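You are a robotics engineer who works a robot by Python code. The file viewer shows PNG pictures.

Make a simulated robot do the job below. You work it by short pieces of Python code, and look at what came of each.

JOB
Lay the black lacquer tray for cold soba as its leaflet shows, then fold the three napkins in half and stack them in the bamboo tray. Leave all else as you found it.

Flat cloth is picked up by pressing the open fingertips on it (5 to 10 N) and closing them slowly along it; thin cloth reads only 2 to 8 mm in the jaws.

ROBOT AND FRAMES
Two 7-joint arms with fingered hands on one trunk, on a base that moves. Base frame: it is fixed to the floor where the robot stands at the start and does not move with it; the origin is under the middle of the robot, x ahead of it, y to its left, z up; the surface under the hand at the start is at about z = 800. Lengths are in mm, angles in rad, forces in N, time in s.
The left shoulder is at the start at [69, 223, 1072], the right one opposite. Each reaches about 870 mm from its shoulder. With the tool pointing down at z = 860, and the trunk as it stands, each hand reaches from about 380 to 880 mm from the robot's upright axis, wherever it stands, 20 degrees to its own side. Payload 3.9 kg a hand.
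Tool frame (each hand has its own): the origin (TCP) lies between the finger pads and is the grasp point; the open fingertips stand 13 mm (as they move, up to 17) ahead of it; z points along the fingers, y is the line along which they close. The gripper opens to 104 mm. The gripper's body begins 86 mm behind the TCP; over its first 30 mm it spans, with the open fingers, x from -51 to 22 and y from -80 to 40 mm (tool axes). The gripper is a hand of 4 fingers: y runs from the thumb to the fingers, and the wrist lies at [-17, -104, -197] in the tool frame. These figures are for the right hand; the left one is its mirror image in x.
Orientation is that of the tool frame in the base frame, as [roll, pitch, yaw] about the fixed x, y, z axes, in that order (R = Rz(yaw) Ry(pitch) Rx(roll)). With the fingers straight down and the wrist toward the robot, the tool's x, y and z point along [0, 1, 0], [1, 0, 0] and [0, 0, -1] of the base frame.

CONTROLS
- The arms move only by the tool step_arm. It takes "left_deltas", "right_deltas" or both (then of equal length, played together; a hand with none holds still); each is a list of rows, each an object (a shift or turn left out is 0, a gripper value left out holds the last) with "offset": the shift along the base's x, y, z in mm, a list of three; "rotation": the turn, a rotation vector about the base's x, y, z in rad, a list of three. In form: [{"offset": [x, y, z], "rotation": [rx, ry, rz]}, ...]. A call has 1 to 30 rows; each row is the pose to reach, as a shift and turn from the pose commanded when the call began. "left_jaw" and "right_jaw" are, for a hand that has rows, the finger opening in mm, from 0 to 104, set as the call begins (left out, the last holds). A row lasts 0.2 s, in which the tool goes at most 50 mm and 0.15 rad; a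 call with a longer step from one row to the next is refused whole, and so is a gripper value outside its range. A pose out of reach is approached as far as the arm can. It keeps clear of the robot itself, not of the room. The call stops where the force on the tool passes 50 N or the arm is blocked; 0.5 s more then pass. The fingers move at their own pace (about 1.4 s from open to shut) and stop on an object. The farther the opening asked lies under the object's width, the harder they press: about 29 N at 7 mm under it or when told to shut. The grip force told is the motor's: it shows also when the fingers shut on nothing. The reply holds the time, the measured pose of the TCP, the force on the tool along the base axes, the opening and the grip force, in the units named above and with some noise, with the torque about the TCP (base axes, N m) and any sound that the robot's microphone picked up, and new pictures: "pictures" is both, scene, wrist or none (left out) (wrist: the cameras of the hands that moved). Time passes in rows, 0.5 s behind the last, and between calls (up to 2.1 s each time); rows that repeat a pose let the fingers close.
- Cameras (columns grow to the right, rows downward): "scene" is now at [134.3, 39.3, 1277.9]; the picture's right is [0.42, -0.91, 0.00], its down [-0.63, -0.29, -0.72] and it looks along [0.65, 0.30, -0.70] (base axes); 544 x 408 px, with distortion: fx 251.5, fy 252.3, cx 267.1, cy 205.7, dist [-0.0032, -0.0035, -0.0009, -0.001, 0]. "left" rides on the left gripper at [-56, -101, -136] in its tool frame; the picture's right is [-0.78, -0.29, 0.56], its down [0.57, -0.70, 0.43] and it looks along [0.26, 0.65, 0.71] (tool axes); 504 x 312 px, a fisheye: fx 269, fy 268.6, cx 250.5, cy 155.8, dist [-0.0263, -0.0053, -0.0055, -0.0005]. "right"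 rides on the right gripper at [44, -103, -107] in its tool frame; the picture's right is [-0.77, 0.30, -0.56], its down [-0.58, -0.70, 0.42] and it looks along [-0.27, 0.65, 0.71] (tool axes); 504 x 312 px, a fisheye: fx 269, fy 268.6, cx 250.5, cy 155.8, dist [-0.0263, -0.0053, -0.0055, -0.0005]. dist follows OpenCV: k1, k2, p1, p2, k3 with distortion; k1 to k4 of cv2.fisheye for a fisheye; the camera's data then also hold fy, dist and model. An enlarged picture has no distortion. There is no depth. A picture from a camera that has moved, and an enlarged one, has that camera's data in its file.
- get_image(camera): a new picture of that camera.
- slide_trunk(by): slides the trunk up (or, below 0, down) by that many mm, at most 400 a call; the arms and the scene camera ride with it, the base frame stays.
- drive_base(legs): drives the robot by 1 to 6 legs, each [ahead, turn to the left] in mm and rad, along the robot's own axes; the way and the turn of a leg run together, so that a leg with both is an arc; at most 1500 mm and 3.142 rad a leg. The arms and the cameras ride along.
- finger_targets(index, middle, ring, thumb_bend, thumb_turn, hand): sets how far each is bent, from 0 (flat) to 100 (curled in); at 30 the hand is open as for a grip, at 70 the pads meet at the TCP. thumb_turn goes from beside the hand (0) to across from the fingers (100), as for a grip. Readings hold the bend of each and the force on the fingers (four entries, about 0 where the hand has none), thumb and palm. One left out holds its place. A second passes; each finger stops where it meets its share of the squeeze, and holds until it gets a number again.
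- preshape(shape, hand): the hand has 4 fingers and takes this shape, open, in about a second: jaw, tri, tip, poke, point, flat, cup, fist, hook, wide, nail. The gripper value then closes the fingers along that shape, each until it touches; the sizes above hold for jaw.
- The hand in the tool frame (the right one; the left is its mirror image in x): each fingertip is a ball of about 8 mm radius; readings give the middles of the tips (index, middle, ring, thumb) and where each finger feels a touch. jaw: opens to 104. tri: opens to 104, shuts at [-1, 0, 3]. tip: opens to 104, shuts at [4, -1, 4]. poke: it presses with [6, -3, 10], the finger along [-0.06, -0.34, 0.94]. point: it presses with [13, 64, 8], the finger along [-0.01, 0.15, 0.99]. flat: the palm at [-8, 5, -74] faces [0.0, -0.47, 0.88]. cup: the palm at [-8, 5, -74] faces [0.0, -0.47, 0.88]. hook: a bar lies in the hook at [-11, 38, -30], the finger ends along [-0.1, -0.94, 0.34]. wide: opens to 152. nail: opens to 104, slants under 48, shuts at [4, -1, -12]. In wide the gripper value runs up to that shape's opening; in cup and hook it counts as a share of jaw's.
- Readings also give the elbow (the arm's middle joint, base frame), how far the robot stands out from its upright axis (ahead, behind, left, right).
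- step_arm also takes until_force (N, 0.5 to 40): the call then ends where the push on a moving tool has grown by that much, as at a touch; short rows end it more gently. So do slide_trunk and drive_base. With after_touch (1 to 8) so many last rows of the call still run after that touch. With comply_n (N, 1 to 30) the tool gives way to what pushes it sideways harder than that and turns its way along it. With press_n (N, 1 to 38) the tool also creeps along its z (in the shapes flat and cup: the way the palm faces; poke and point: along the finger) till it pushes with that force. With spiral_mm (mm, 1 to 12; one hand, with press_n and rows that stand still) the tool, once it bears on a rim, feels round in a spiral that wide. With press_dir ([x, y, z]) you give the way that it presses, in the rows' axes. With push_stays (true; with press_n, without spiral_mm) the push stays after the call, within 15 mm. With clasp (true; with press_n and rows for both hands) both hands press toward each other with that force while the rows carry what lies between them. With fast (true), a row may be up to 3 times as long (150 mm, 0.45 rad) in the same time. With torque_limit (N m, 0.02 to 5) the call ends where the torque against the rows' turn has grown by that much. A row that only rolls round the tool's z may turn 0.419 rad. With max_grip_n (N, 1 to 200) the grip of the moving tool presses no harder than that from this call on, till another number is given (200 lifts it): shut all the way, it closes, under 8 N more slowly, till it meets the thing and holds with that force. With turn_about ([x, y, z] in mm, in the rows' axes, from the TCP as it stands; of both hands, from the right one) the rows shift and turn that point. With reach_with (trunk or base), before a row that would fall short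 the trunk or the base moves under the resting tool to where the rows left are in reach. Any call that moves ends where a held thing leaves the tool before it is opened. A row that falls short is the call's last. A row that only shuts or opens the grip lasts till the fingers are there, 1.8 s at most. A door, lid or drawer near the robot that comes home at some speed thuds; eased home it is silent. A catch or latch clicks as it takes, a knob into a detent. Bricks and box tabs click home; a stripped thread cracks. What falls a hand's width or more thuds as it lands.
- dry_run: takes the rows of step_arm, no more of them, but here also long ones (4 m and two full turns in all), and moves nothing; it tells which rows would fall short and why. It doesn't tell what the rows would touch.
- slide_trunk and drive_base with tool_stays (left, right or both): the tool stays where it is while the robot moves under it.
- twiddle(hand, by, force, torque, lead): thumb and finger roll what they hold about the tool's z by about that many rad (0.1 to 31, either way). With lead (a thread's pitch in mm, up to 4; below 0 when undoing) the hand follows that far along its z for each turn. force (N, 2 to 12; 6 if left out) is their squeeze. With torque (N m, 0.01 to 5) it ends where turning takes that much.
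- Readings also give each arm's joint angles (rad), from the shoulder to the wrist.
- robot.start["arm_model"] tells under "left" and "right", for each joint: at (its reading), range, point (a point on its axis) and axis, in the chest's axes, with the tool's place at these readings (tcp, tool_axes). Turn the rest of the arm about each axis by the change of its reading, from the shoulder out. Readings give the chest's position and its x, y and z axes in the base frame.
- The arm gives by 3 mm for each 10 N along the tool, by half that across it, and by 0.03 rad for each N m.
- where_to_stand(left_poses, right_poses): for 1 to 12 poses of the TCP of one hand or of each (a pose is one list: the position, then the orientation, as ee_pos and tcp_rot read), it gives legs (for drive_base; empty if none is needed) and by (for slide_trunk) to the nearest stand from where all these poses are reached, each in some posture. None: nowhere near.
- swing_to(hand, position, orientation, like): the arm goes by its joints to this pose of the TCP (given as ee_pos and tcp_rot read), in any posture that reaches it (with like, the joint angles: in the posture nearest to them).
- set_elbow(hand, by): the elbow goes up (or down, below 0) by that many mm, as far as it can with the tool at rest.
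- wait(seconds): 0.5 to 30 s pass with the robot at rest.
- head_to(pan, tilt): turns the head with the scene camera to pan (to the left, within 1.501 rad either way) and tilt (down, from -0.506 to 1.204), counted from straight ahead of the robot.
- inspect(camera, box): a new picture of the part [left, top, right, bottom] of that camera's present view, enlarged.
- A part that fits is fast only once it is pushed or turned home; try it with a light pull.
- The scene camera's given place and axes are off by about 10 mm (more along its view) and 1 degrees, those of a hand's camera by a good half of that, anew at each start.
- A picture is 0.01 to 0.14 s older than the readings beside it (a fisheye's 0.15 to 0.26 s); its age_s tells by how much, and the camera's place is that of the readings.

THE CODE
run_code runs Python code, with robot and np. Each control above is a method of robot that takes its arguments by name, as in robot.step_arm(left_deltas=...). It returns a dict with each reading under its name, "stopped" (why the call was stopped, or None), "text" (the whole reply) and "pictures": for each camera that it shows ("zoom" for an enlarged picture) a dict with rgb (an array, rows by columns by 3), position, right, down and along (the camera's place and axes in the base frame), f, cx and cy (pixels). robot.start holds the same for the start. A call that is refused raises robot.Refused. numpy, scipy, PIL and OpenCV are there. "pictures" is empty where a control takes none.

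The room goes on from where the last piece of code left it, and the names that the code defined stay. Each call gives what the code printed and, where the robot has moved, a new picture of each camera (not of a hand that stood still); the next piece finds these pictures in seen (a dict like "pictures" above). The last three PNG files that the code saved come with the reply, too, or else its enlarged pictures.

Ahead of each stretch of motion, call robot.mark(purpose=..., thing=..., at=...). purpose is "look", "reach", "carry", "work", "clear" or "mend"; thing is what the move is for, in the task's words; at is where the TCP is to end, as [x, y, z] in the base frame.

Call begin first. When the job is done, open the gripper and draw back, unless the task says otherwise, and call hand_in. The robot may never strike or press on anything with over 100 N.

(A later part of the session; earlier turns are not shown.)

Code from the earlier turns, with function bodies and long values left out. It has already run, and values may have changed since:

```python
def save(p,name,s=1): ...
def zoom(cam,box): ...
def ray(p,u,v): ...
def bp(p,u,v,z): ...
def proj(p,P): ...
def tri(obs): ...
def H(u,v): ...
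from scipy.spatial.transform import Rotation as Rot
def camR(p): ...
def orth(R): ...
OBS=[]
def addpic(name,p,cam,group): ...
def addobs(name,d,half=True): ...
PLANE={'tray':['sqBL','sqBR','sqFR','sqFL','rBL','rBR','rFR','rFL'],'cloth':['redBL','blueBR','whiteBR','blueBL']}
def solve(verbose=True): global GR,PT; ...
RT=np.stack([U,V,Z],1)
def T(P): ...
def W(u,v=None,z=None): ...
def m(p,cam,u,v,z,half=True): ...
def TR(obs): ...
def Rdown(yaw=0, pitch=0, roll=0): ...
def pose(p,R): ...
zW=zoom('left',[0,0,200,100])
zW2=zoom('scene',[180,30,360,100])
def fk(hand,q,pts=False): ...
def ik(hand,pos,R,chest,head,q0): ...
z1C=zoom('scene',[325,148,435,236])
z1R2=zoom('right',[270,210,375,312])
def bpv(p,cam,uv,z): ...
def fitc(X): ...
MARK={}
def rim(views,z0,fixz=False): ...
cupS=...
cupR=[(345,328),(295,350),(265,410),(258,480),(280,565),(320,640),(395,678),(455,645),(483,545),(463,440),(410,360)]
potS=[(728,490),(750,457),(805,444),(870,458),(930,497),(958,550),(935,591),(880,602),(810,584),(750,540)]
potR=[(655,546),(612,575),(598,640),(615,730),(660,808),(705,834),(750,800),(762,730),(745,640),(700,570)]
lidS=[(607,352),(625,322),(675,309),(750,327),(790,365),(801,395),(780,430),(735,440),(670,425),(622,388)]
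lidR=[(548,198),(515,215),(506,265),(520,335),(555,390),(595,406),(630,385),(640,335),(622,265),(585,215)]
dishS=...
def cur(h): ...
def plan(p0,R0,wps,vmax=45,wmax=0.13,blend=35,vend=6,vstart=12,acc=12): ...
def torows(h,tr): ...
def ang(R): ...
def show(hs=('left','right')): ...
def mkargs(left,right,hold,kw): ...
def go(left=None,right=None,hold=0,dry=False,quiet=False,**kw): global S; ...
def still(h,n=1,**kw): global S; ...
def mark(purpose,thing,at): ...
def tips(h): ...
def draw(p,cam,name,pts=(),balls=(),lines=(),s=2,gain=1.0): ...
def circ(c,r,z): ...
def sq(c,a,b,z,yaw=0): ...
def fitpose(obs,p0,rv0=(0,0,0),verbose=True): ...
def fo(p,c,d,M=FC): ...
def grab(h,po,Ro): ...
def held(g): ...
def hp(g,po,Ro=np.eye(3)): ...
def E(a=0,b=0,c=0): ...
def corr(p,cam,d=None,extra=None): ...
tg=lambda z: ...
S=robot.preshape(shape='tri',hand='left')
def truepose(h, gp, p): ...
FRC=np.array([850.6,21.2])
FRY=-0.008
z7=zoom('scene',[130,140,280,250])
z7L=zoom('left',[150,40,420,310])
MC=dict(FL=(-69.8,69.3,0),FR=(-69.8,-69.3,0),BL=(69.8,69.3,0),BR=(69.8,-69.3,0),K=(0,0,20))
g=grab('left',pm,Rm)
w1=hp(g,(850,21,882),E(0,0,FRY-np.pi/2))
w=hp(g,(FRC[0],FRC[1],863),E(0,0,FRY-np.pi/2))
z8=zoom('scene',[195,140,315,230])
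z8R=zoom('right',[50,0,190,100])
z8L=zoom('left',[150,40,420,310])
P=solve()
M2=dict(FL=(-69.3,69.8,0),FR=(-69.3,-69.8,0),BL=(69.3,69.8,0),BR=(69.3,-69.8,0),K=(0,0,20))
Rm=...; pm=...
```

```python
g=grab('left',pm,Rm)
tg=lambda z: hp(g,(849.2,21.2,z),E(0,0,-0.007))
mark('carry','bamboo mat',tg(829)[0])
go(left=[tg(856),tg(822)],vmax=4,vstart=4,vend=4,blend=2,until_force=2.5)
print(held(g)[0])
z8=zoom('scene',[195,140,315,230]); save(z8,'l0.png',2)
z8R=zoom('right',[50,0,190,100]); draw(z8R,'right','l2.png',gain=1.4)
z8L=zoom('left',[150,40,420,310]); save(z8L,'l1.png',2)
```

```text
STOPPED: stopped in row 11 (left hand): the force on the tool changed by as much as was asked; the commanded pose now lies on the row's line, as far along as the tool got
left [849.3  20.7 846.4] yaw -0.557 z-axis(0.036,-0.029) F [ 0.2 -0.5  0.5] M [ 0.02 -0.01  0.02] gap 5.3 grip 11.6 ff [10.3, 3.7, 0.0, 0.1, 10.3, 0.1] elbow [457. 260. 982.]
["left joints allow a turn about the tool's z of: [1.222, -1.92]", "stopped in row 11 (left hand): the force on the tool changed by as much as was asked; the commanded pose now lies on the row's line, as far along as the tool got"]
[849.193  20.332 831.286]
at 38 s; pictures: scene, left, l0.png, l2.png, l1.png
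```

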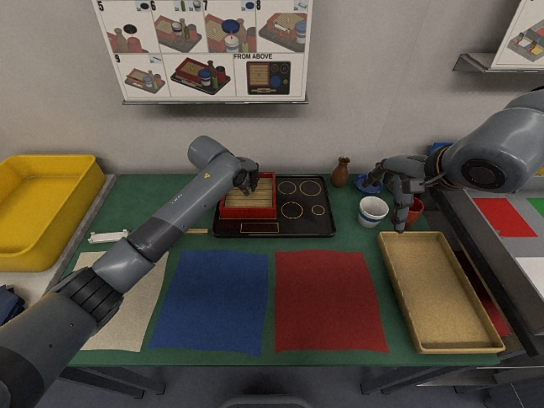

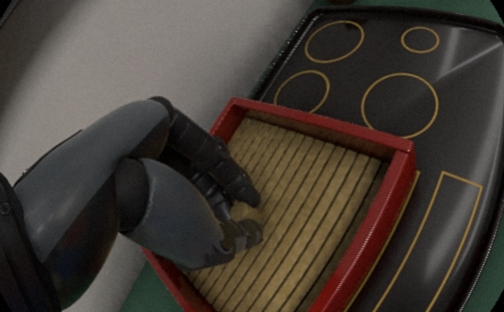

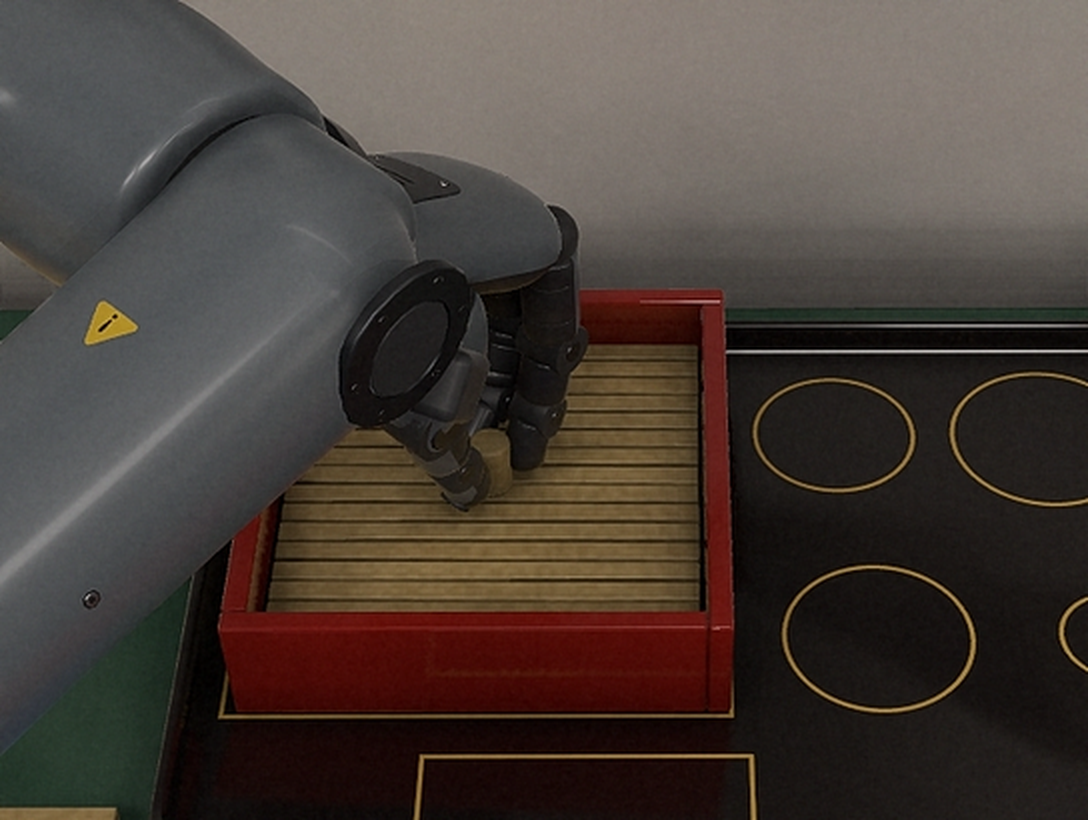

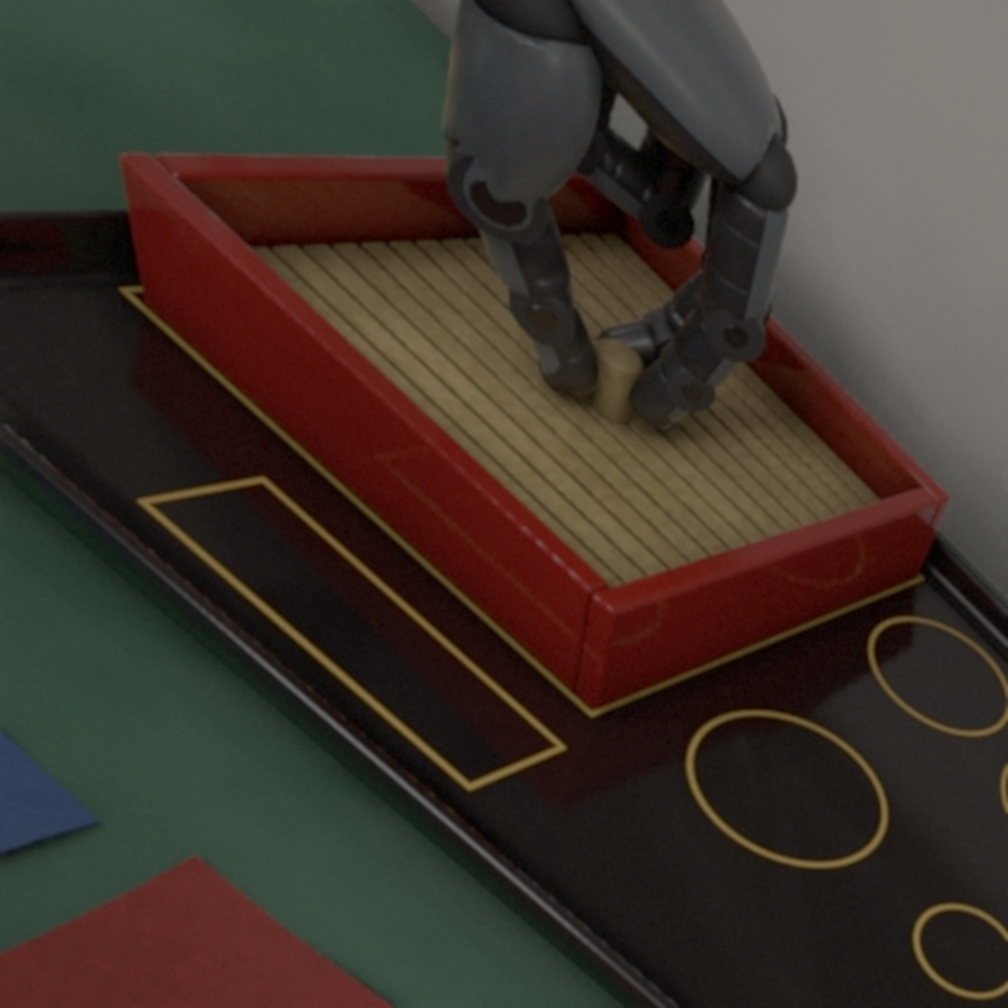

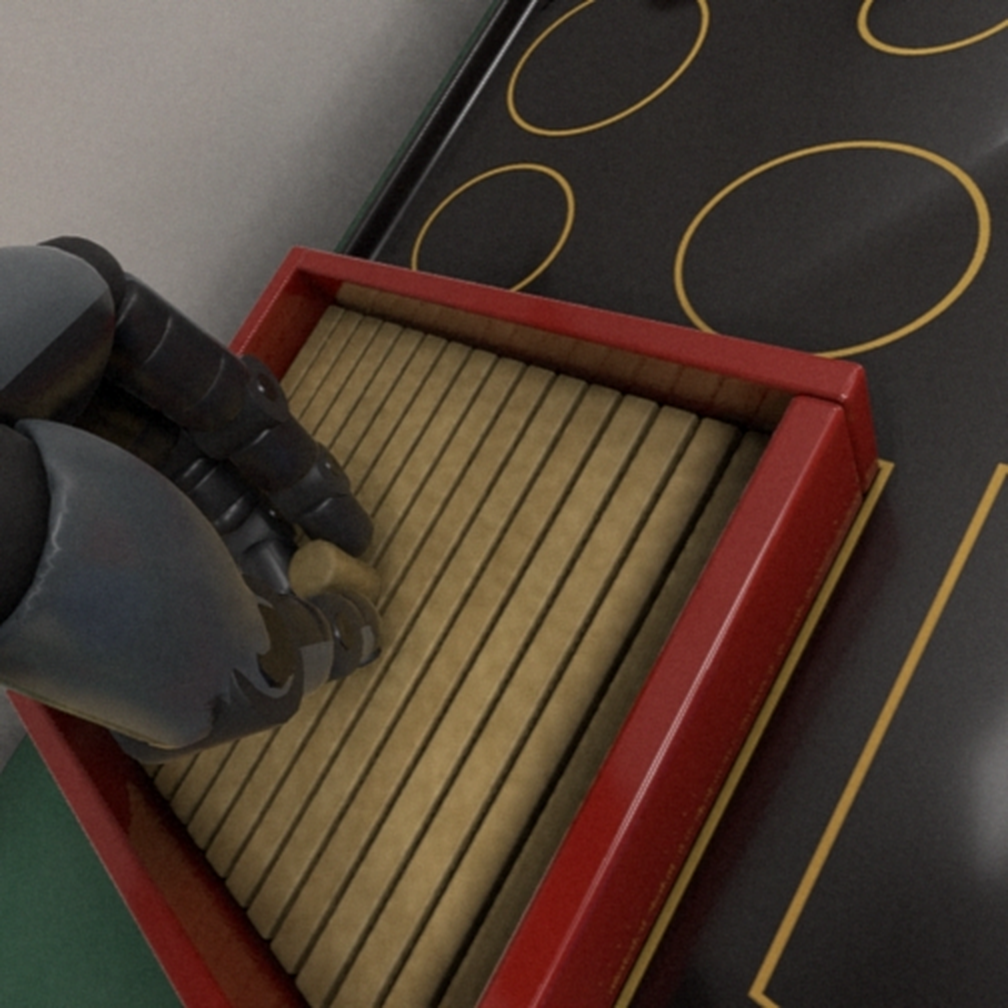

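```python
print(TR([(zW,'left',829,888),(zW2,'scene',135,406)]))
Rfl=Rdown(0.9,0,-0.35); print(ang(Rfl))
r=go(right=[((880,-290,965),Rfl),((918,-272,888),Rfl)],dry=True)
r=go(right=[((880,-290,965),Rfl),((918,-272,888),Rfl),((895,-99,893),Rfl)],dry=True)
ch=np.array(S['chest position']); q=np.array(S['right_joint angles']); print(q)
for q0 in (q,np.array([0.8,0.6,-0.4,1.4,-0.5,1.4,-0.5])):
  for pp_ in ((918,-272,888),(895,-99,893)):
    o=ik('right',W(pp_),Rfl,ch,0.299,q0); print(o[0].round(2),o[1].round(1),o[3].round(),o[4].round())
print(S['left_joint angles'])
```

```text
(array([ 965.6,  300.9, 1068.9]), [0.6, 0.6])
yaw 0.900 z-axis(0.269,-0.213)
12 rows; right hand would fall short: row 5, 6, 7, 8, 9, 10, 11, 12 (row 5: joint 7 at its end (1 is at the shoulder); short by 26.0 mm and 0.105 rad; another posture of the arm reaches the last pose; with reach_with the robot looks for a place from which the rows are in reach)
right fingertips at the last pose, as now bent (base frame): [[969.0, 68.0, 881.0], [990.0, 61.0, 888.0], [1010.0, 54.0, 900.0], [936.0, -46.0, 887.0]]
16 rows; right hand would fall short: row 4, 5, 6, 7, 8, 9, 10, 11, 12, 13, 14, 15, 16 (row 4: joint 7 at its end (1 is at the shoulder); short by 8.0 mm and 0.035 rad; another posture of the arm reaches the last pose; with reach_with the robot looks for a place from which the rows are in reach)
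right fingertips at the last pose, as now bent (base frame): [[896.0, 227.0, 886.0], [917.0, 220.0, 893.0], [937.0, 212.0, 905.0], [863.0, 112.0, 892.0]]
[ 0.909  1.885 -0.864  2.217 -1.663  0.866 -2.51 ]
[ 1.85  0.7  -2.52  1.06 -2.81 -0.34 -1.58] 2.4 [ 529. -317. 1276.] [ 806. -332. 1070.]
[ 1.8   0.68 -2.16  1.21 -1.57  0.26 -2.95] 10.2 [ 534. -307. 1265.] [ 756. -136. 1068.]
[ 1.    0.87 -0.9   0.91 -1.57  0.79  2.17] 0.0 [ 483. -411. 1104.] [ 813. -322. 1078.]
[ 0.86  0.45 -0.69  1.37  0.67 -1.07 -0.22] 0.0 [ 489. -320. 1023.] [ 790. -149. 1083.]
[0.702, 0.368, -0.614, 1.44, 0.59, -1.1, 0.19]
at 38 s; pictures: scene
```

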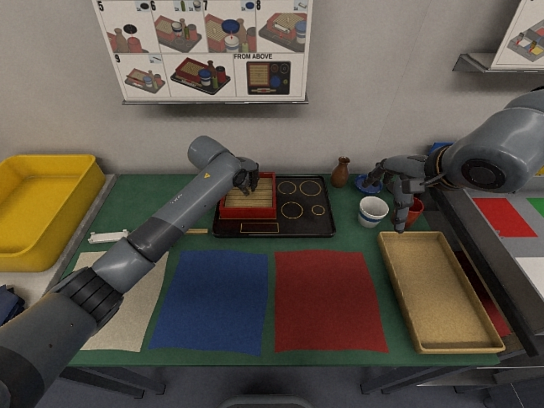

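```python
def model_pts(h,q,ch=None,head=0.299):
    ch=np.array(S['chest position']) if ch is None else ch
    Rc=Rot.from_euler('z',head).as_matrix(); pos,R,J=fk(h,q,True)
    f=lambda X: T(Rc@X+ch)
    sx=1 if h=='right' else -1
    hand=[f(pos+R@np.array([sx*a,b,c])) for a,b,c in ((12,68,8),(-43,68,8),(0,-68,8),(44,-103,-107),(-17,40,-90))]
    return f(pos),f(J[3][0]),f(J[5][0]),np.array(hand)
q0=np.array(S['right_joint angles'])
for tgt in ((800,-300,1020),(760,-310,1040)):
    o=ik('right',W(tgt),Rfl,ch,0.299,np.array([0.7,0.8,-0.5,1.5,0.9,-1.1,-0.3])); q1=o[0]; print(tgt,q1.round(2),o[1].round(1))
    for t in np.linspace(0,1,11):
        tc,el,wr,hd=model_pts('right',q0+(q1-q0)*t); print('  ',tc.round(),el.round(),wr.round(),hd.min(0).round(),hd.max(0).round())
for pp_,R_ in (((918,-272,888),Rfl),((881,-451,830),Rdown(0.2)),((756,-424,865),Rdown())):
    o=ik('right',W(pp_),R_,ch,0.299,q1); print(o[0].round(2),o[1].round(1),o[3].round(),o[4].round())
```

```text
(800, -300, 1020) [ 0.58  1.01 -0.27  1.92  1.11 -1.3  -0.35] 0.0
   [ 639. -271. 1009.] [ 283. -522. 1269.] [ 538. -303. 1206.] [ 531. -303. 1001.] [ 713. -243. 1116.]
   [ 649. -169. 1064.] [ 302. -524. 1253.] [ 547. -288. 1223.] [ 546. -228. 1035.] [ 719. -152. 1177.]
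   [ 665. -105. 1151.] [ 319. -525. 1236.] [ 558. -279. 1241.] [ 569. -195. 1101.] [ 734.  -93. 1252.]
   [ 693.  -91. 1247.] [ 335. -523. 1217.] [ 571. -277. 1258.] [ 602. -192. 1183.] [ 762.  -78. 1319.]
   [ 735. -123. 1323.] [ 350. -521. 1197.] [ 587. -282. 1272.] [ 642. -242. 1245.] [ 800.  -88. 1365.]
   [ 786. -188. 1358.] [ 363. -517. 1177.] [ 604. -291. 1280.] [ 682. -303. 1263.] [ 843. -128. 1409.]
   [ 834. -262. 1341.] [ 373. -511. 1155.] [ 623. -305. 1281.] [ 713. -355. 1264.] [ 882. -188. 1388.]
   [ 866. -319. 1278.] [ 383. -504. 1133.] [ 643. -319. 1274.] [ 728. -383. 1241.] [ 907. -247. 1310.]
   [ 873. -346. 1186.] [ 390. -495. 1111.] [ 662. -333. 1259.] [ 723. -408. 1159.] [ 923. -264. 1212.]
   [ 850. -336. 1093.] [ 395. -485. 1088.] [ 680. -343. 1237.] [ 703. -397. 1076.] [ 916. -269. 1162.]
   [ 800. -300. 1020.] [ 398. -473. 1066.] [ 695. -350. 1210.] [ 675. -355. 1008.] [ 876. -241. 1110.]
(760, -310, 1040) [ 0.47  1.05 -0.13  2.06  1.16 -1.37 -0.33] 0.0
   [ 639. -271. 1009.] [ 283. -522. 1269.] [ 538. -303. 1206.] [ 531. -303. 1001.] [ 713. -243. 1116.]
   [ 645. -164. 1065.] [ 300. -524. 1254.] [ 544. -285. 1223.] [ 541. -224. 1037.] [ 714. -147. 1178.]
   [ 655.  -98. 1154.] [ 316. -525. 1237.] [ 550. -274. 1242.] [ 559. -188. 1105.] [ 724.  -87. 1254.]
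   [ 679.  -83. 1253.] [ 331. -525. 1218.] [ 559. -271. 1260.] [ 588. -188. 1190.] [ 747.  -71. 1322.]
   [ 717. -117. 1332.] [ 343. -523. 1198.] [ 571. -276. 1275.] [ 625. -238. 1252.] [ 781.  -79. 1373.]
   [ 764. -183. 1368.] [ 353. -520. 1177.] [ 584. -286. 1285.] [ 662. -299. 1272.] [ 821. -121. 1417.]
   [ 809. -257. 1351.] [ 361. -516. 1155.] [ 599. -300. 1288.] [ 690. -351. 1274.] [ 857. -183. 1396.]
   [ 838. -316. 1288.] [ 367. -511. 1132.] [ 615. -317. 1283.] [ 700. -379. 1253.] [ 879. -243. 1318.]
   [ 841. -345. 1199.] [ 371. -504. 1109.] [ 631. -333. 1271.] [ 691. -407. 1173.] [ 892. -263. 1226.]
   [ 814. -339. 1109.] [ 373. -496. 1086.] [ 644. -348. 1253.] [ 666. -400. 1092.] [ 880. -273. 1179.]
   [ 760. -310. 1040.] [ 372. -487. 1063.] [ 655. -360. 1230.] [ 635. -365. 1028.] [ 836. -251. 1130.]
[ 0.79  0.66 -0.5   1.28  0.95 -1.03 -0.6 ] 0.0 [ 469. -383. 1037.] [ 813. -322. 1078.]
[ 0.67  0.77 -0.32  1.06  0.97 -0.99 -0.19] 0.0 [ 437. -420. 1032.] [ 782. -488. 1027.]
[ 0.15  0.82 -0.07  1.83  0.68 -1.21  0.3 ] 0.0 [ 311. -456.  981.] [ 652. -441. 1062.]
at 38 s; pictures: none, as the robot has not moved
```

```python
p,R=cur('left')
mark('clear','bamboo mat',(720,170,960))
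still('left',1,left_jaw=36)
go(left=[(p+[0,0,55],None),((720,170,960),Rdown(-0.6))],blend=25)
mark('reach','brown flask',(760,-310,1040))
S=robot.swing_to(hand='right',position=list(map(float,W(760,-310,1040))),orientation=pose((0,0,0),Rfl)[3:],like=[0.47,1.05,-0.13,2.06,1.16,-1.37,-0.33])
show(); print(S['right_joint angles'])
z9=zoom('scene',[195,140,345,252]); save(z9,'l0.png',2)
```

```text
left [848.6  21.5 846.3] yaw -0.557 z-axis(0.036,-0.029) F [0.3 0.  0.2] M [ 0.01  0.05 -0.01] gap 35.4 grip 0.0 ff [0.0, 0.0, 0.1, 0.1, 0.0, 0.1] elbow [457. 260. 981.]
["left joints allow a turn about the tool's z of: [1.222, -1.92]"]
left [720.9 170.3 960.7] yaw -0.593 z-axis(0.005,-0.000) F [-0.1  0.   0.1] M [0.   0.01 0.  ] gap 35.6 grip 0.1 ff [0.0, 0.1, 0.0, 0.0, 0.0, 0.0] elbow [369. 378. 982.]
["left joints allow a turn about the tool's z of: [3.316, -1.222]"]
left [720.7 170.1 960.2] yaw -0.593 z-axis(0.005,0.000) F [ 0.1  0.5 -0.3] M [-0.07  0.01 -0.02] gap 35.6 grip 0.1 ff [0.0, 0.1, 0.0, 0.1, 0.1, 0.0] elbow [369. 378. 981.]
right [ 760.4 -309.8 1039.9] yaw 0.901 z-axis(0.270,-0.210) F [0.2 0.1 0.1] M [-0.03  0.04  0.01] gap 103.7 grip 0.1 ff [0.1, 0.0, 0.0, 0.0, 0.0, 0.1] elbow [ 371. -489. 1065.]
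[0.464, 1.065, -0.129, 2.063, 1.166, -1.36, -0.326]
at 47 s; pictures: scene, right, left, l0.png
```

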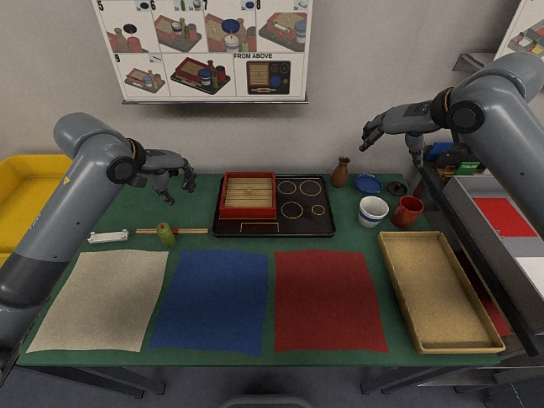

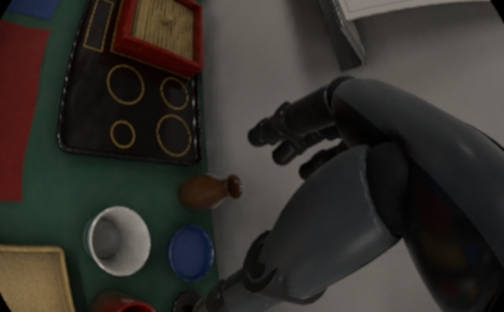

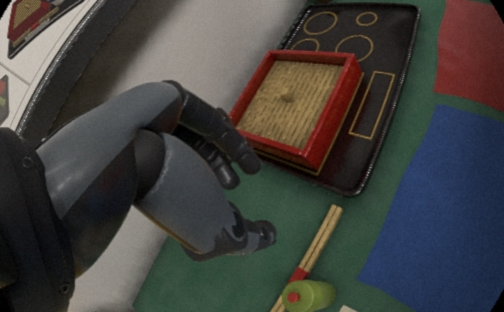

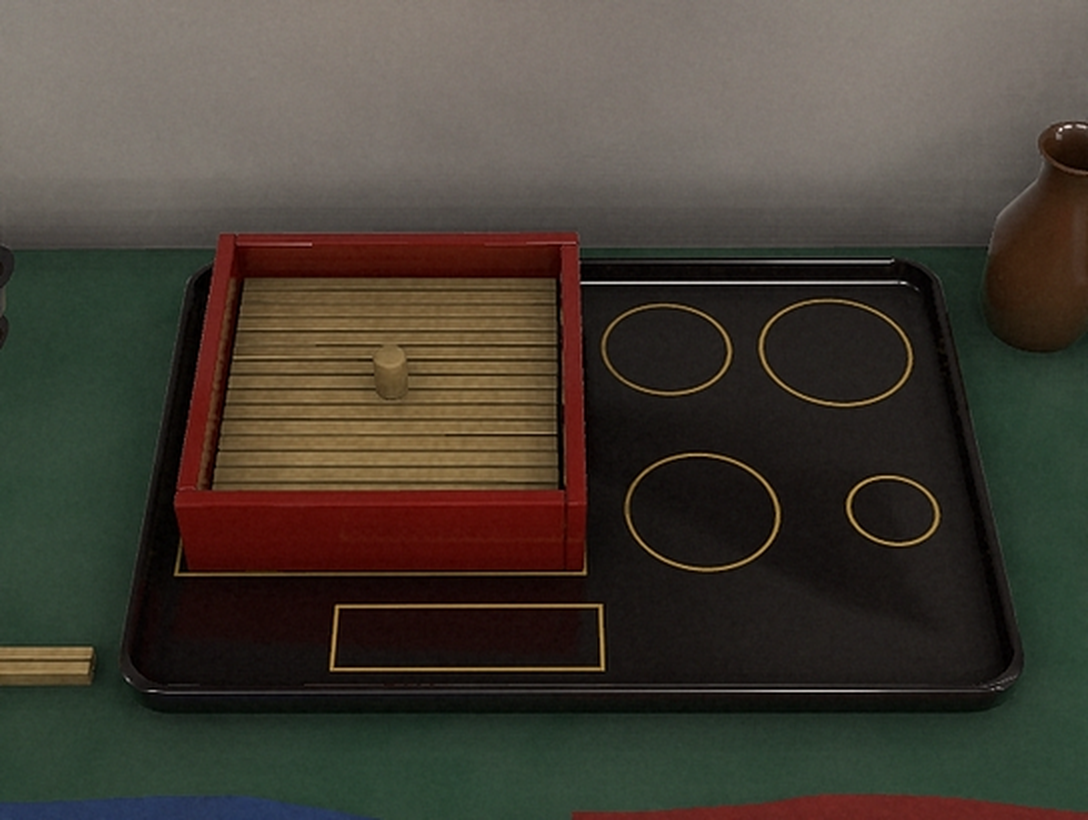

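```python
z9R=zoom('right',[50,0,270,220]); draw(z9R,'right','l0.png',gain=1.3)
z9R2=zoom('right',[70,150,260,312]); draw(z9R2,'right','l1.png',gain=1.3)
z9L=zoom('left',[220,0,430,200]); draw(z9L,'left','l2.png')
z9C=zoom('scene',[325,148,435,236])
print(np.abs(z9C['rgb'].astype(float)-z1C['rgb']).mean())
```

```text
5.101585664753706
at 47 s; pictures: l0.png, l1.png, l2.png
```

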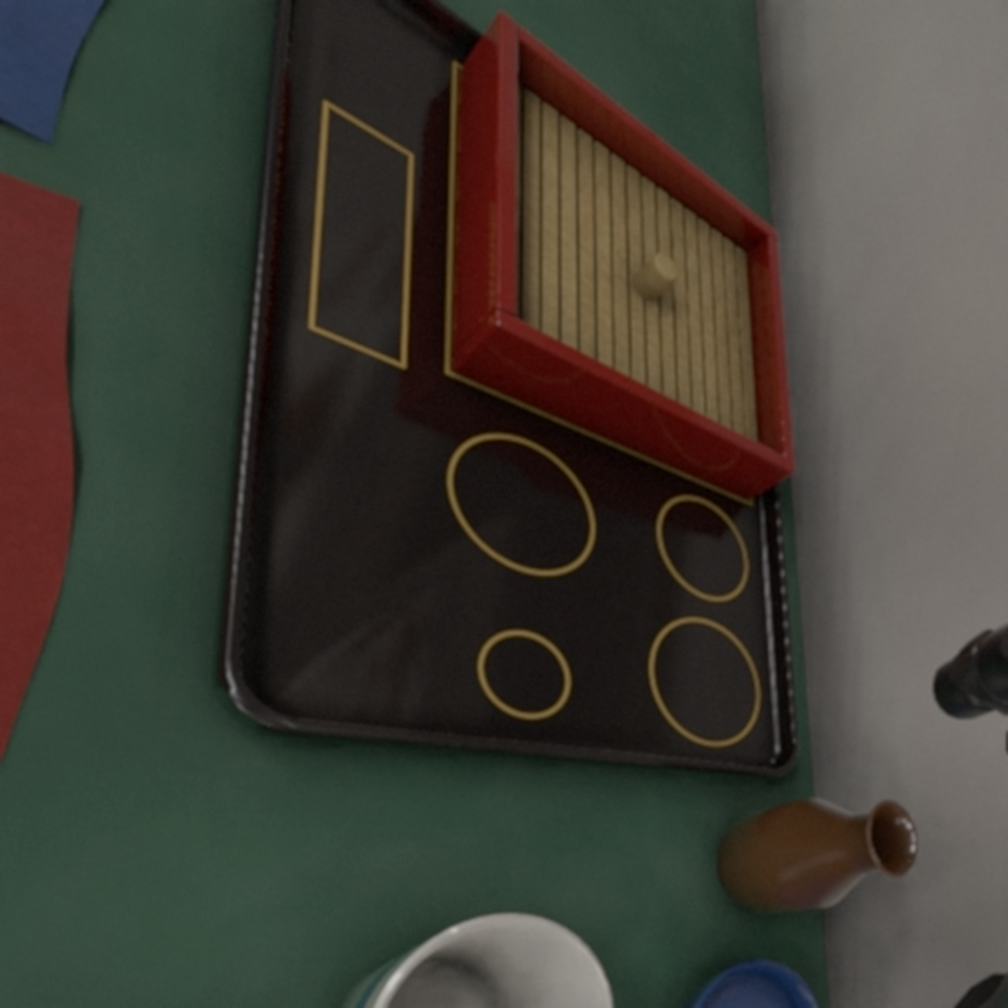

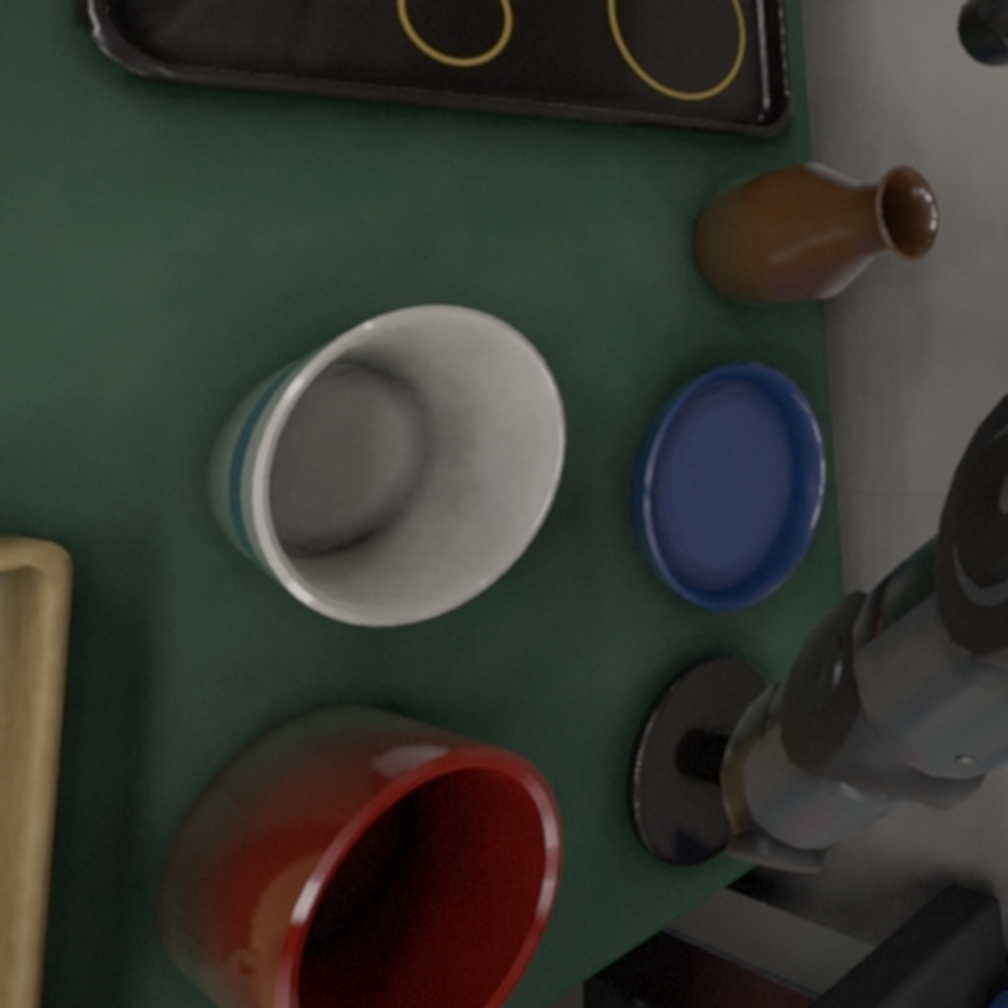

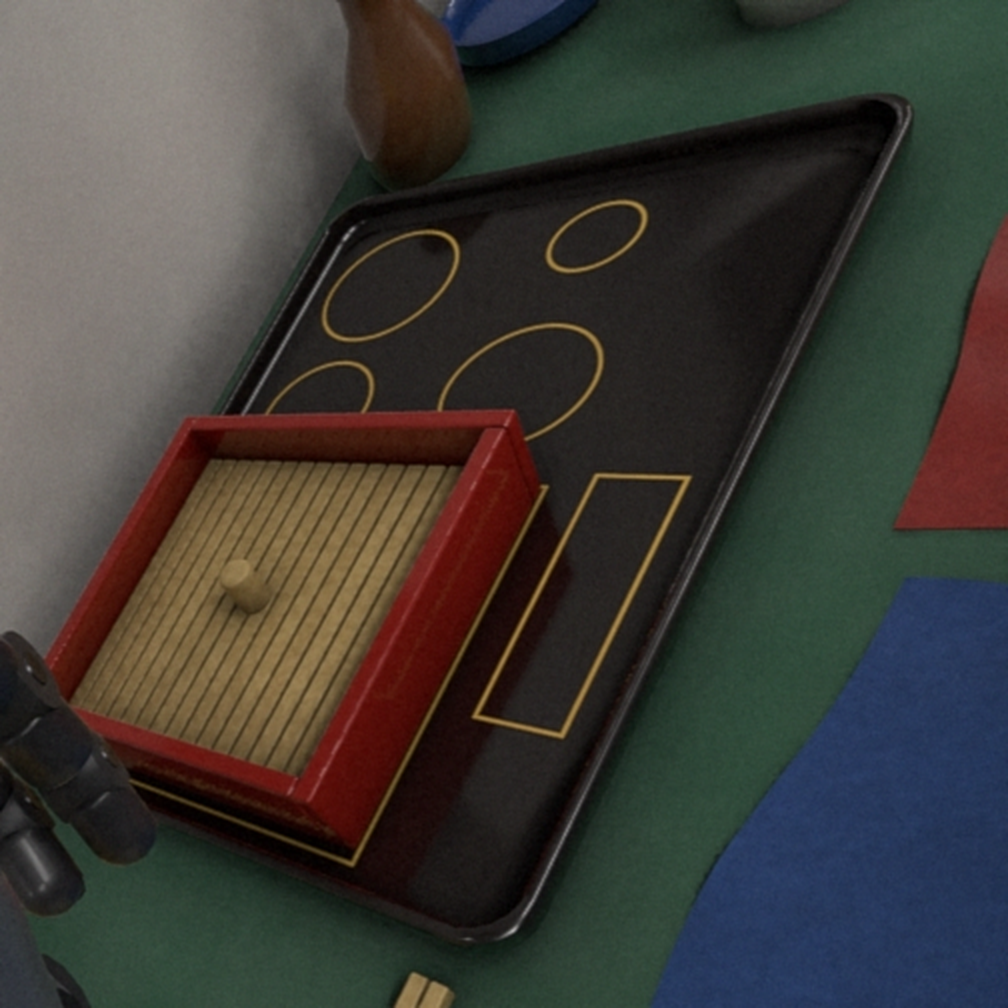

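```python
addpic('z9',z9,'scene','s9');addpic('z9C',z9C,'scene','s9');addpic('z9R',z9R,'right','r9');addpic('z9R2',z9R2,'right','r9');addpic('z9L',z9L,'left','l9')
addobs('z9',dict(sqFL=(176,573),sqFR=(585,573),rBL=(336,606),rBR=(602,606),rFR=(604,670),rFL=(332,670),K2=(390,354),mBR=(556,278),mBL=(244,278),F_FL=(174,503),F_BL=(219,235),F_BR=(578,234)))
addobs('z9R',dict(sqFL=(456,63),sqFR=(448,372),sqBR=(751,501),rBL=(411,156),rBR=(403,365),rFR=(312,327),rFL=(327,103),redBL=(80,202),blueBR=(50,143),K2=(663,267),flask=(894,838),mBL=(747,250),F_FL=(502,10),F_BL=(777,229),F_BR=(795,469)))
addobs('z9R2',dict(flask=(908,213)))
addobs('z9L',dict(sqFL=(354,863),sqFR=(545,488),rBL=(476,717),rBR=(598,477),rFR=(688,478),rFL=(563,735),redBL=(895,528),blueBR=(906,577),K2=(236,573),mBR=(211,460),F_BR=(188,417),F_FR=(514,410)))
P=solve()
for k in ('K2','mBR','mBL','flask','lidknob','sqFR','sqBR'): print(k,T(P[k]).round(1))
ZY=np.mean([P[k][2] for k in PLANE['tray']]); ZT=np.mean([P[k][2] for k in PLANE['cloth']])-0.7
def goldpts(p,cam):
    im=p['rgb'].astype(int); g_=(im[...,0]>85)&(im[...,0]-im[...,2]>40)&(im[...,1]>0.7*im[...,0])&(im[...,1]<0.9*im[...,0])
    vv,uu=np.nonzero(g_); return np.c_[uu,vv]
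RAD=dict(flask=28.4,pot=33.4,cup=31.3,shaker=18.4)
for p_,c_ in ((z9,'scene'),(z9R,'right'),(z9L,'left')):
    X=bpv(p_,c_,goldpts(p_,c_),ZY); out=[]
    for n in RAD:
        sel=abs(np.linalg.norm(X[:,:2]-MARK[n],axis=1)-RAD[n])<5
        cc,rr=fitc(X[sel]); out.append((n,cc.round(1),rr.round(1)))
        if c_=='scene': MARK[n]=cc
    print(c_,out)
cupR2=[(440,304),(370,320),(300,372),(258,450),(255,520),(290,590),(380,627),(470,600),(540,530),(566,435),(540,355),(490,314)]
potR2=[(480,746),(410,770),(335,840),(288,925),(275,1000),(540,775),(563,845),(548,925),(505,1000)]
dishR2=[(745,364),(690,385),(655,440),(642,500),(660,575),(720,611),(785,580),(822,500),(818,425),(785,376)]
print('cup',rim([(z1C,'scene',cupS),(z1R2,'right',cupR),(z9R2,'right',cupR2)],862))
print('pot',rim([(z1C,'scene',potS),(z1R2,'right',potR),(z9R2,'right',potR2)],880))
print('dish',rim([(z1C,'scene',dishS),(z9R2,'right',dishR2)],818))
print('lid',rim([(z1C,'scene',lidS),(z1R2,'right',lidR),(z9R2,'right',[(725,656),(680,675),(645,725),(631,790),(645,845),(685,865)])],812))
print('mouth',rim([(z1C,'scene',[(154,103),(170,81),(205,75),(245,88),(266,117),(252,139),(220,145),(175,130)]),(z9R2,'right',[(903,166),(882,180),(876,210),(888,245),(915,260),(935,240),(939,212),(926,180)])],900))
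print(truepose('right','r9',z9R),cur('right')[0])
```

```text
scene [ 8.8 -5.5 -9.1] [0.007 0.003 0.008]
left [ 2.4 -1.1 -1.6] [-0.009  0.002  0.001]
right [-2.4 -3.   7. ] [ 0.003 -0.002  0.001]
  l0 [0.5 1.1 0.5] [-0.001  0.     0.002]
  l1 [-0.4  0.1  1. ] [ 0.002 -0.001  0.002]
  l2 [ 0.5 -1.5 -2.1] [-0.001  0.002  0.002]
  l3 [ 0.2  0.1 -1.5] [-0.001  0.002  0.003]
  l4 [-2.   0.2  2.5] [ 0.004 -0.004  0.   ]
  l6 [-0.9 -0.5 -1. ] [-0.002  0.001 -0.003]
  l8 [ 0.6 -1.7  0.1] [-0.001  0.002 -0.004]
  l9 [ 0.3 -0.2  0.2] [-0.002 -0.    -0.001]
  r0 [-1.   0.7 -0.9] [ 0.    -0.     0.002]
  r1 [-1.1  1.3 -0.5] [-0.001 -0.001  0.002]
  r4 [1.  0.6 0.2] [0.001 0.001 0.002]
  r9 [1.9 0.3 1.5] [ 0.001  0.    -0.006]
  s0 [-0.4 -0.   0.1] [0. 0. 0.]
  s1 [ 0.1  0.  -0.1] [ 0.  0. -0.]
  s4 [0.2 0.1 0. ] [-0.    -0.     0.001]
  s8 [ 0.  -0.   0.1] [-0. -0. -0.]
  s9 [ 0.1 -0.1 -0.1] [-0. -0. -0.]
  sup [-0.  -0.2  0. ] [-0. -0. -0.]
planes {'tray': np.float64(805.5), 'cloth': np.float64(800.9), 'mat': np.float64(810.3), 'frame': np.float64(839.8)} rms 0.89 bad [(('zR', 'rFR'), np.float64(3.6)), (('z4', 'fr4tFR'), np.float64(2.7))]
K2 [848.5  19.2 847.7]
mBR [917.7 -50.9 829.6]
mBL [918.9  89.3 830.1]
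flask [ 921.6 -273.1  897. ]
lidknob [ 884.  -454.   827.8]
sqFR [767.  -60.3 805.5]
sqBR [931.  -61.2 805.6]
scene [('flask', array([ 896.9, -100.4]), np.float64(28.5)), ('pot', array([ 894.5, -176.5]), np.float64(33.5)), ('cup', array([ 800.3, -109.9]), np.float64(31.4)), ('shaker', array([ 799.9, -189.1]), np.float64(18.4))]
right [('flask', array([894.6, -99.9]), np.float64(30.5)), ('pot', array([ 893. , -177.9]), np.float64(33.3)), ('cup', array([ 799.5, -111. ]), np.float64(31.4)), ('shaker', array([ 799. , -190.4]), np.float64(18.3))]
left [('flask', array([ 897.8, -101. ]), np.float64(29.2)), ('pot', array([ 895.3, -178.5]), np.float64(33.7)), ('cup', array([ 800.7, -110.9]), np.float64(31.7)), ('shaker', array([ 800.2, -190.8]), np.float64(18.5))]
cup (array([ 764.1, -331.5,   38.2,  860.8]), np.float64(1.2))
pot (array([ 759.6, -428.7,   31.1,  873.6]), np.float64(1.1))
dish (array([ 900.7, -365.9,   44.3,  818.5]), np.float64(1.1))
lid (array([ 886.2, -457. ,   32.2,  809.1]), np.float64(1.5))
mouth (array([ 921.9, -273.2,   18. ,  897. ]), np.float64(0.7))
[ 762.4 -310.8 1041.4] [ 760.447 -309.83  1039.9  ]
at 47 s; pictures: none, as the robot has not moved
```

```python
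def at(pt,R,off): return np.array(pt,float)-RT.T@R@np.array(off,float)
FL=np.array([921.8,-273.2,885])
w=at(FL+[-3,0,42],Rfl,(0,0,3.5))
mark('reach','brown flask',w)
S=robot.preshape(shape='tri',hand='right')
go(right=[(w+[-25,0,25],Rfl),(w,Rfl)],right_jaw=56,blend=20)
print(tips('right'))
za=zoom('scene',[300,110,420,200]); draw(za,'scene','l0.png',[FL+[0,0,12]],tips('right'))
zaR=zoom('right',[100,30,360,290]); draw(zaR,'right','l1.png',[],tips('right'),[circ(FL,18,897)],gain=1.3)
```

```text
right [ 917.5 -272.6  930.2] yaw 0.898 z-axis(0.265,-0.220) F [ 0.  -0.2  0.1] M [0.02 0.03 0.02] gap 55.4 grip 0.0 ff [0.1, 0.0, 0.1, 0.0, 0.0, 0.1] elbow [ 474. -394. 1056.]
["right joints allow a turn about the tool's z of: [2.618, -0.698]"]
[[ 932.9 -239.7  922.6]
 [ 949.5 -251.4  930.5]
 [ 920.1 -283.7  990.9]
 [ 895.2 -302.4  928. ]]
at 50 s; pictures: scene, right, l0.png, l1.png
```

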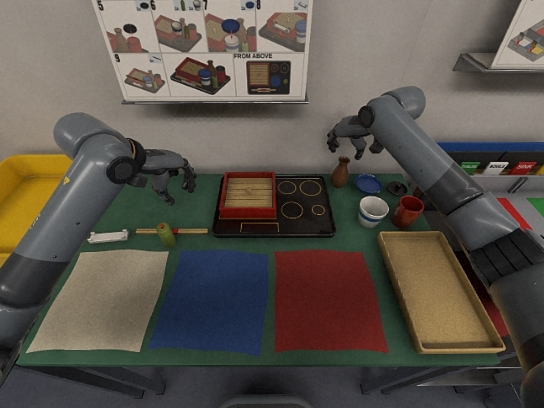

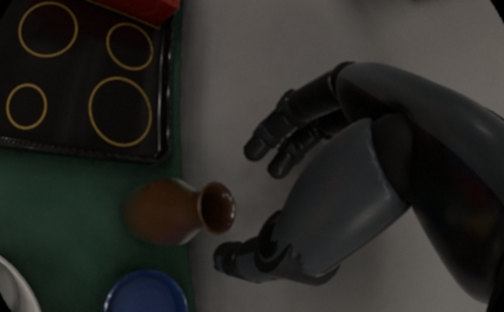

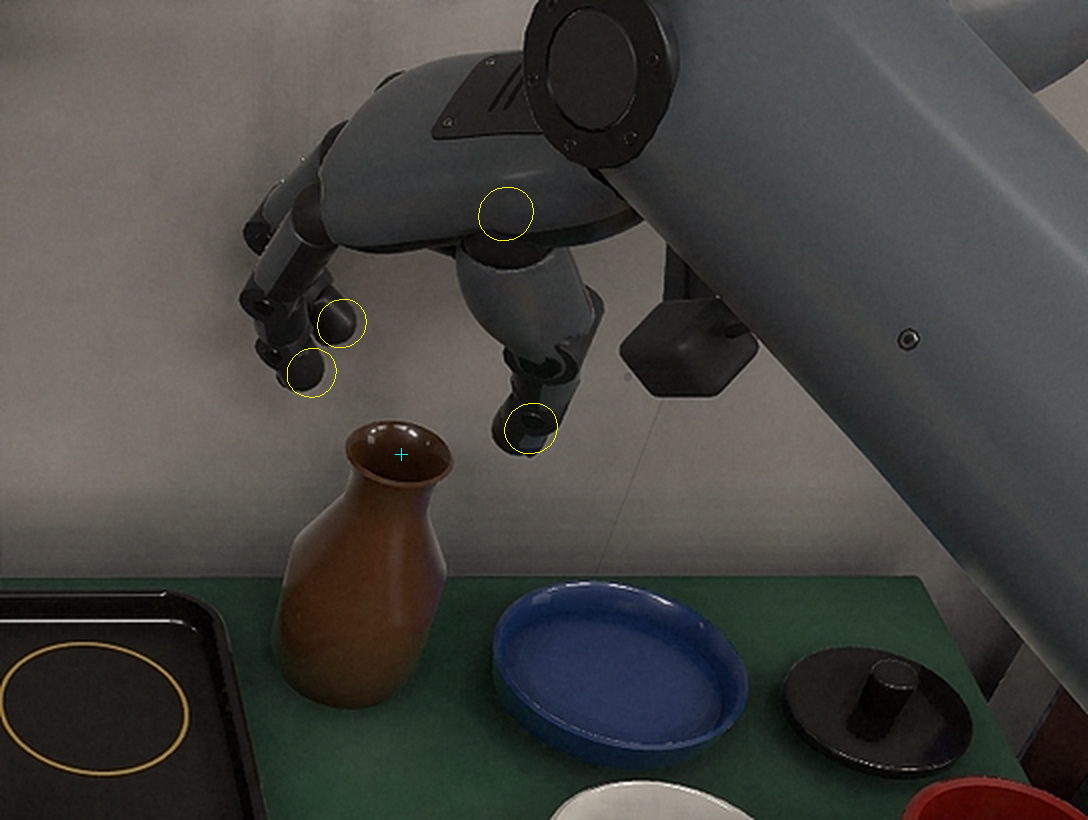

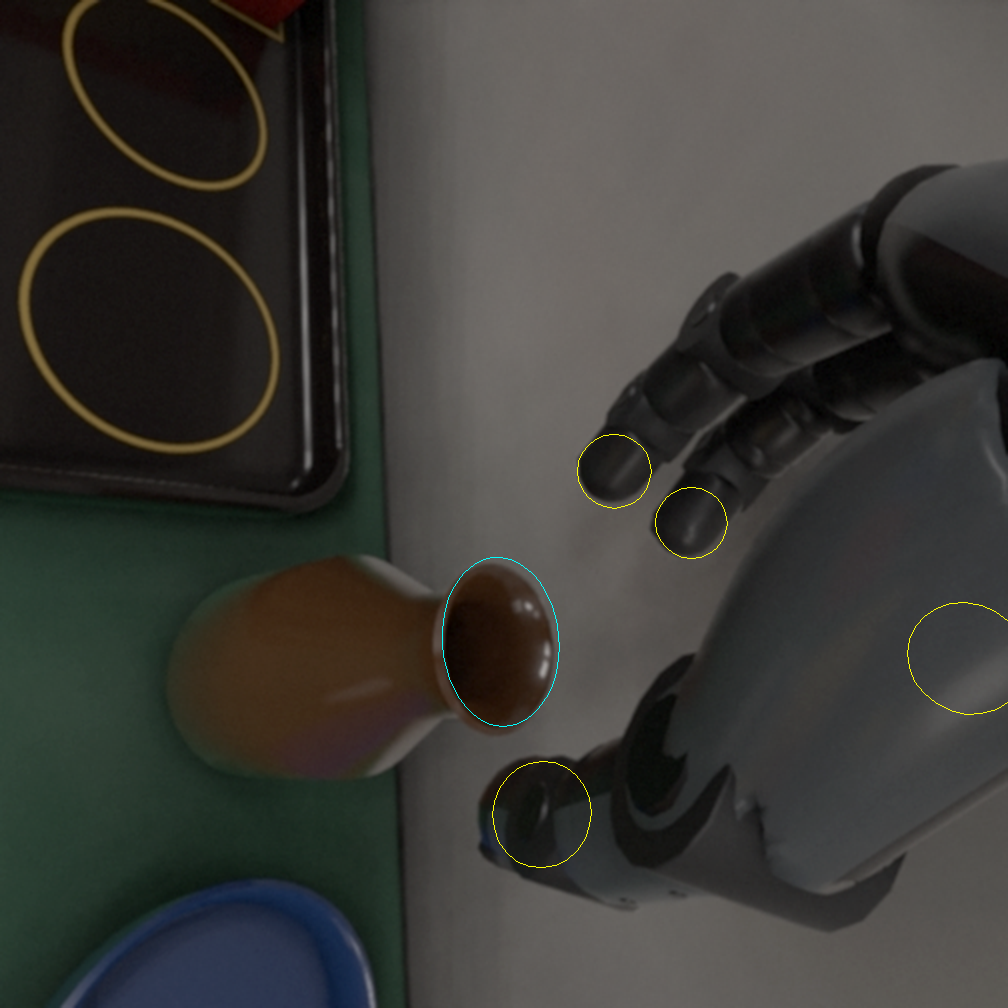

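```python
w=at(FL+[-1.5,-1.8,-1],Rfl,(0,0,3.5))
mark('reach','brown flask',w)
go(right=[(w,Rfl)],vmax=12,vend=4)
still('right',2,right_jaw=0,max_grip_n=10)
print(S['right_fingertips'])
za=zoom('scene',[300,120,420,210]); draw(za,'scene','l0.png',[FL+[0,0,12]])
zaR=zoom('right',[100,30,360,290]); draw(zaR,'right','l1.png',gain=1.3)
```

```text
right [ 919.2 -274.6  886.9] yaw 0.897 z-axis(0.265,-0.211) F [-0.  -0.1  0.2] M [0.02 0.02 0.02] gap 55.4 grip 0.1 ff [0.0, 0.0, 0.0, 0.0, 0.0, 0.1] elbow [ 470. -387. 1042.]
["right joints allow a turn about the tool's z of: [2.618, -0.698]"]
right [ 919.3 -274.2  886.8] yaw 0.897 z-axis(0.265,-0.211) F [-0.   0.2  0.3] M [0.02 0.04 0.02] gap 20.7 grip 7.5 ff [3.7, 2.6, 0.1, 0.0, 6.1, 0.1] elbow [ 470. -387. 1042.]
["right joints allow a turn about the tool's z of: [2.618, -0.698]"]
[[8.5, 17.5, 3.8], [-11.6, 16.1, 3.9], [-29.7, -6.9, -58.5], [-0.3, -19.8, 3.5]]
at 53 s; pictures: scene, right, l0.png, l1.png
```

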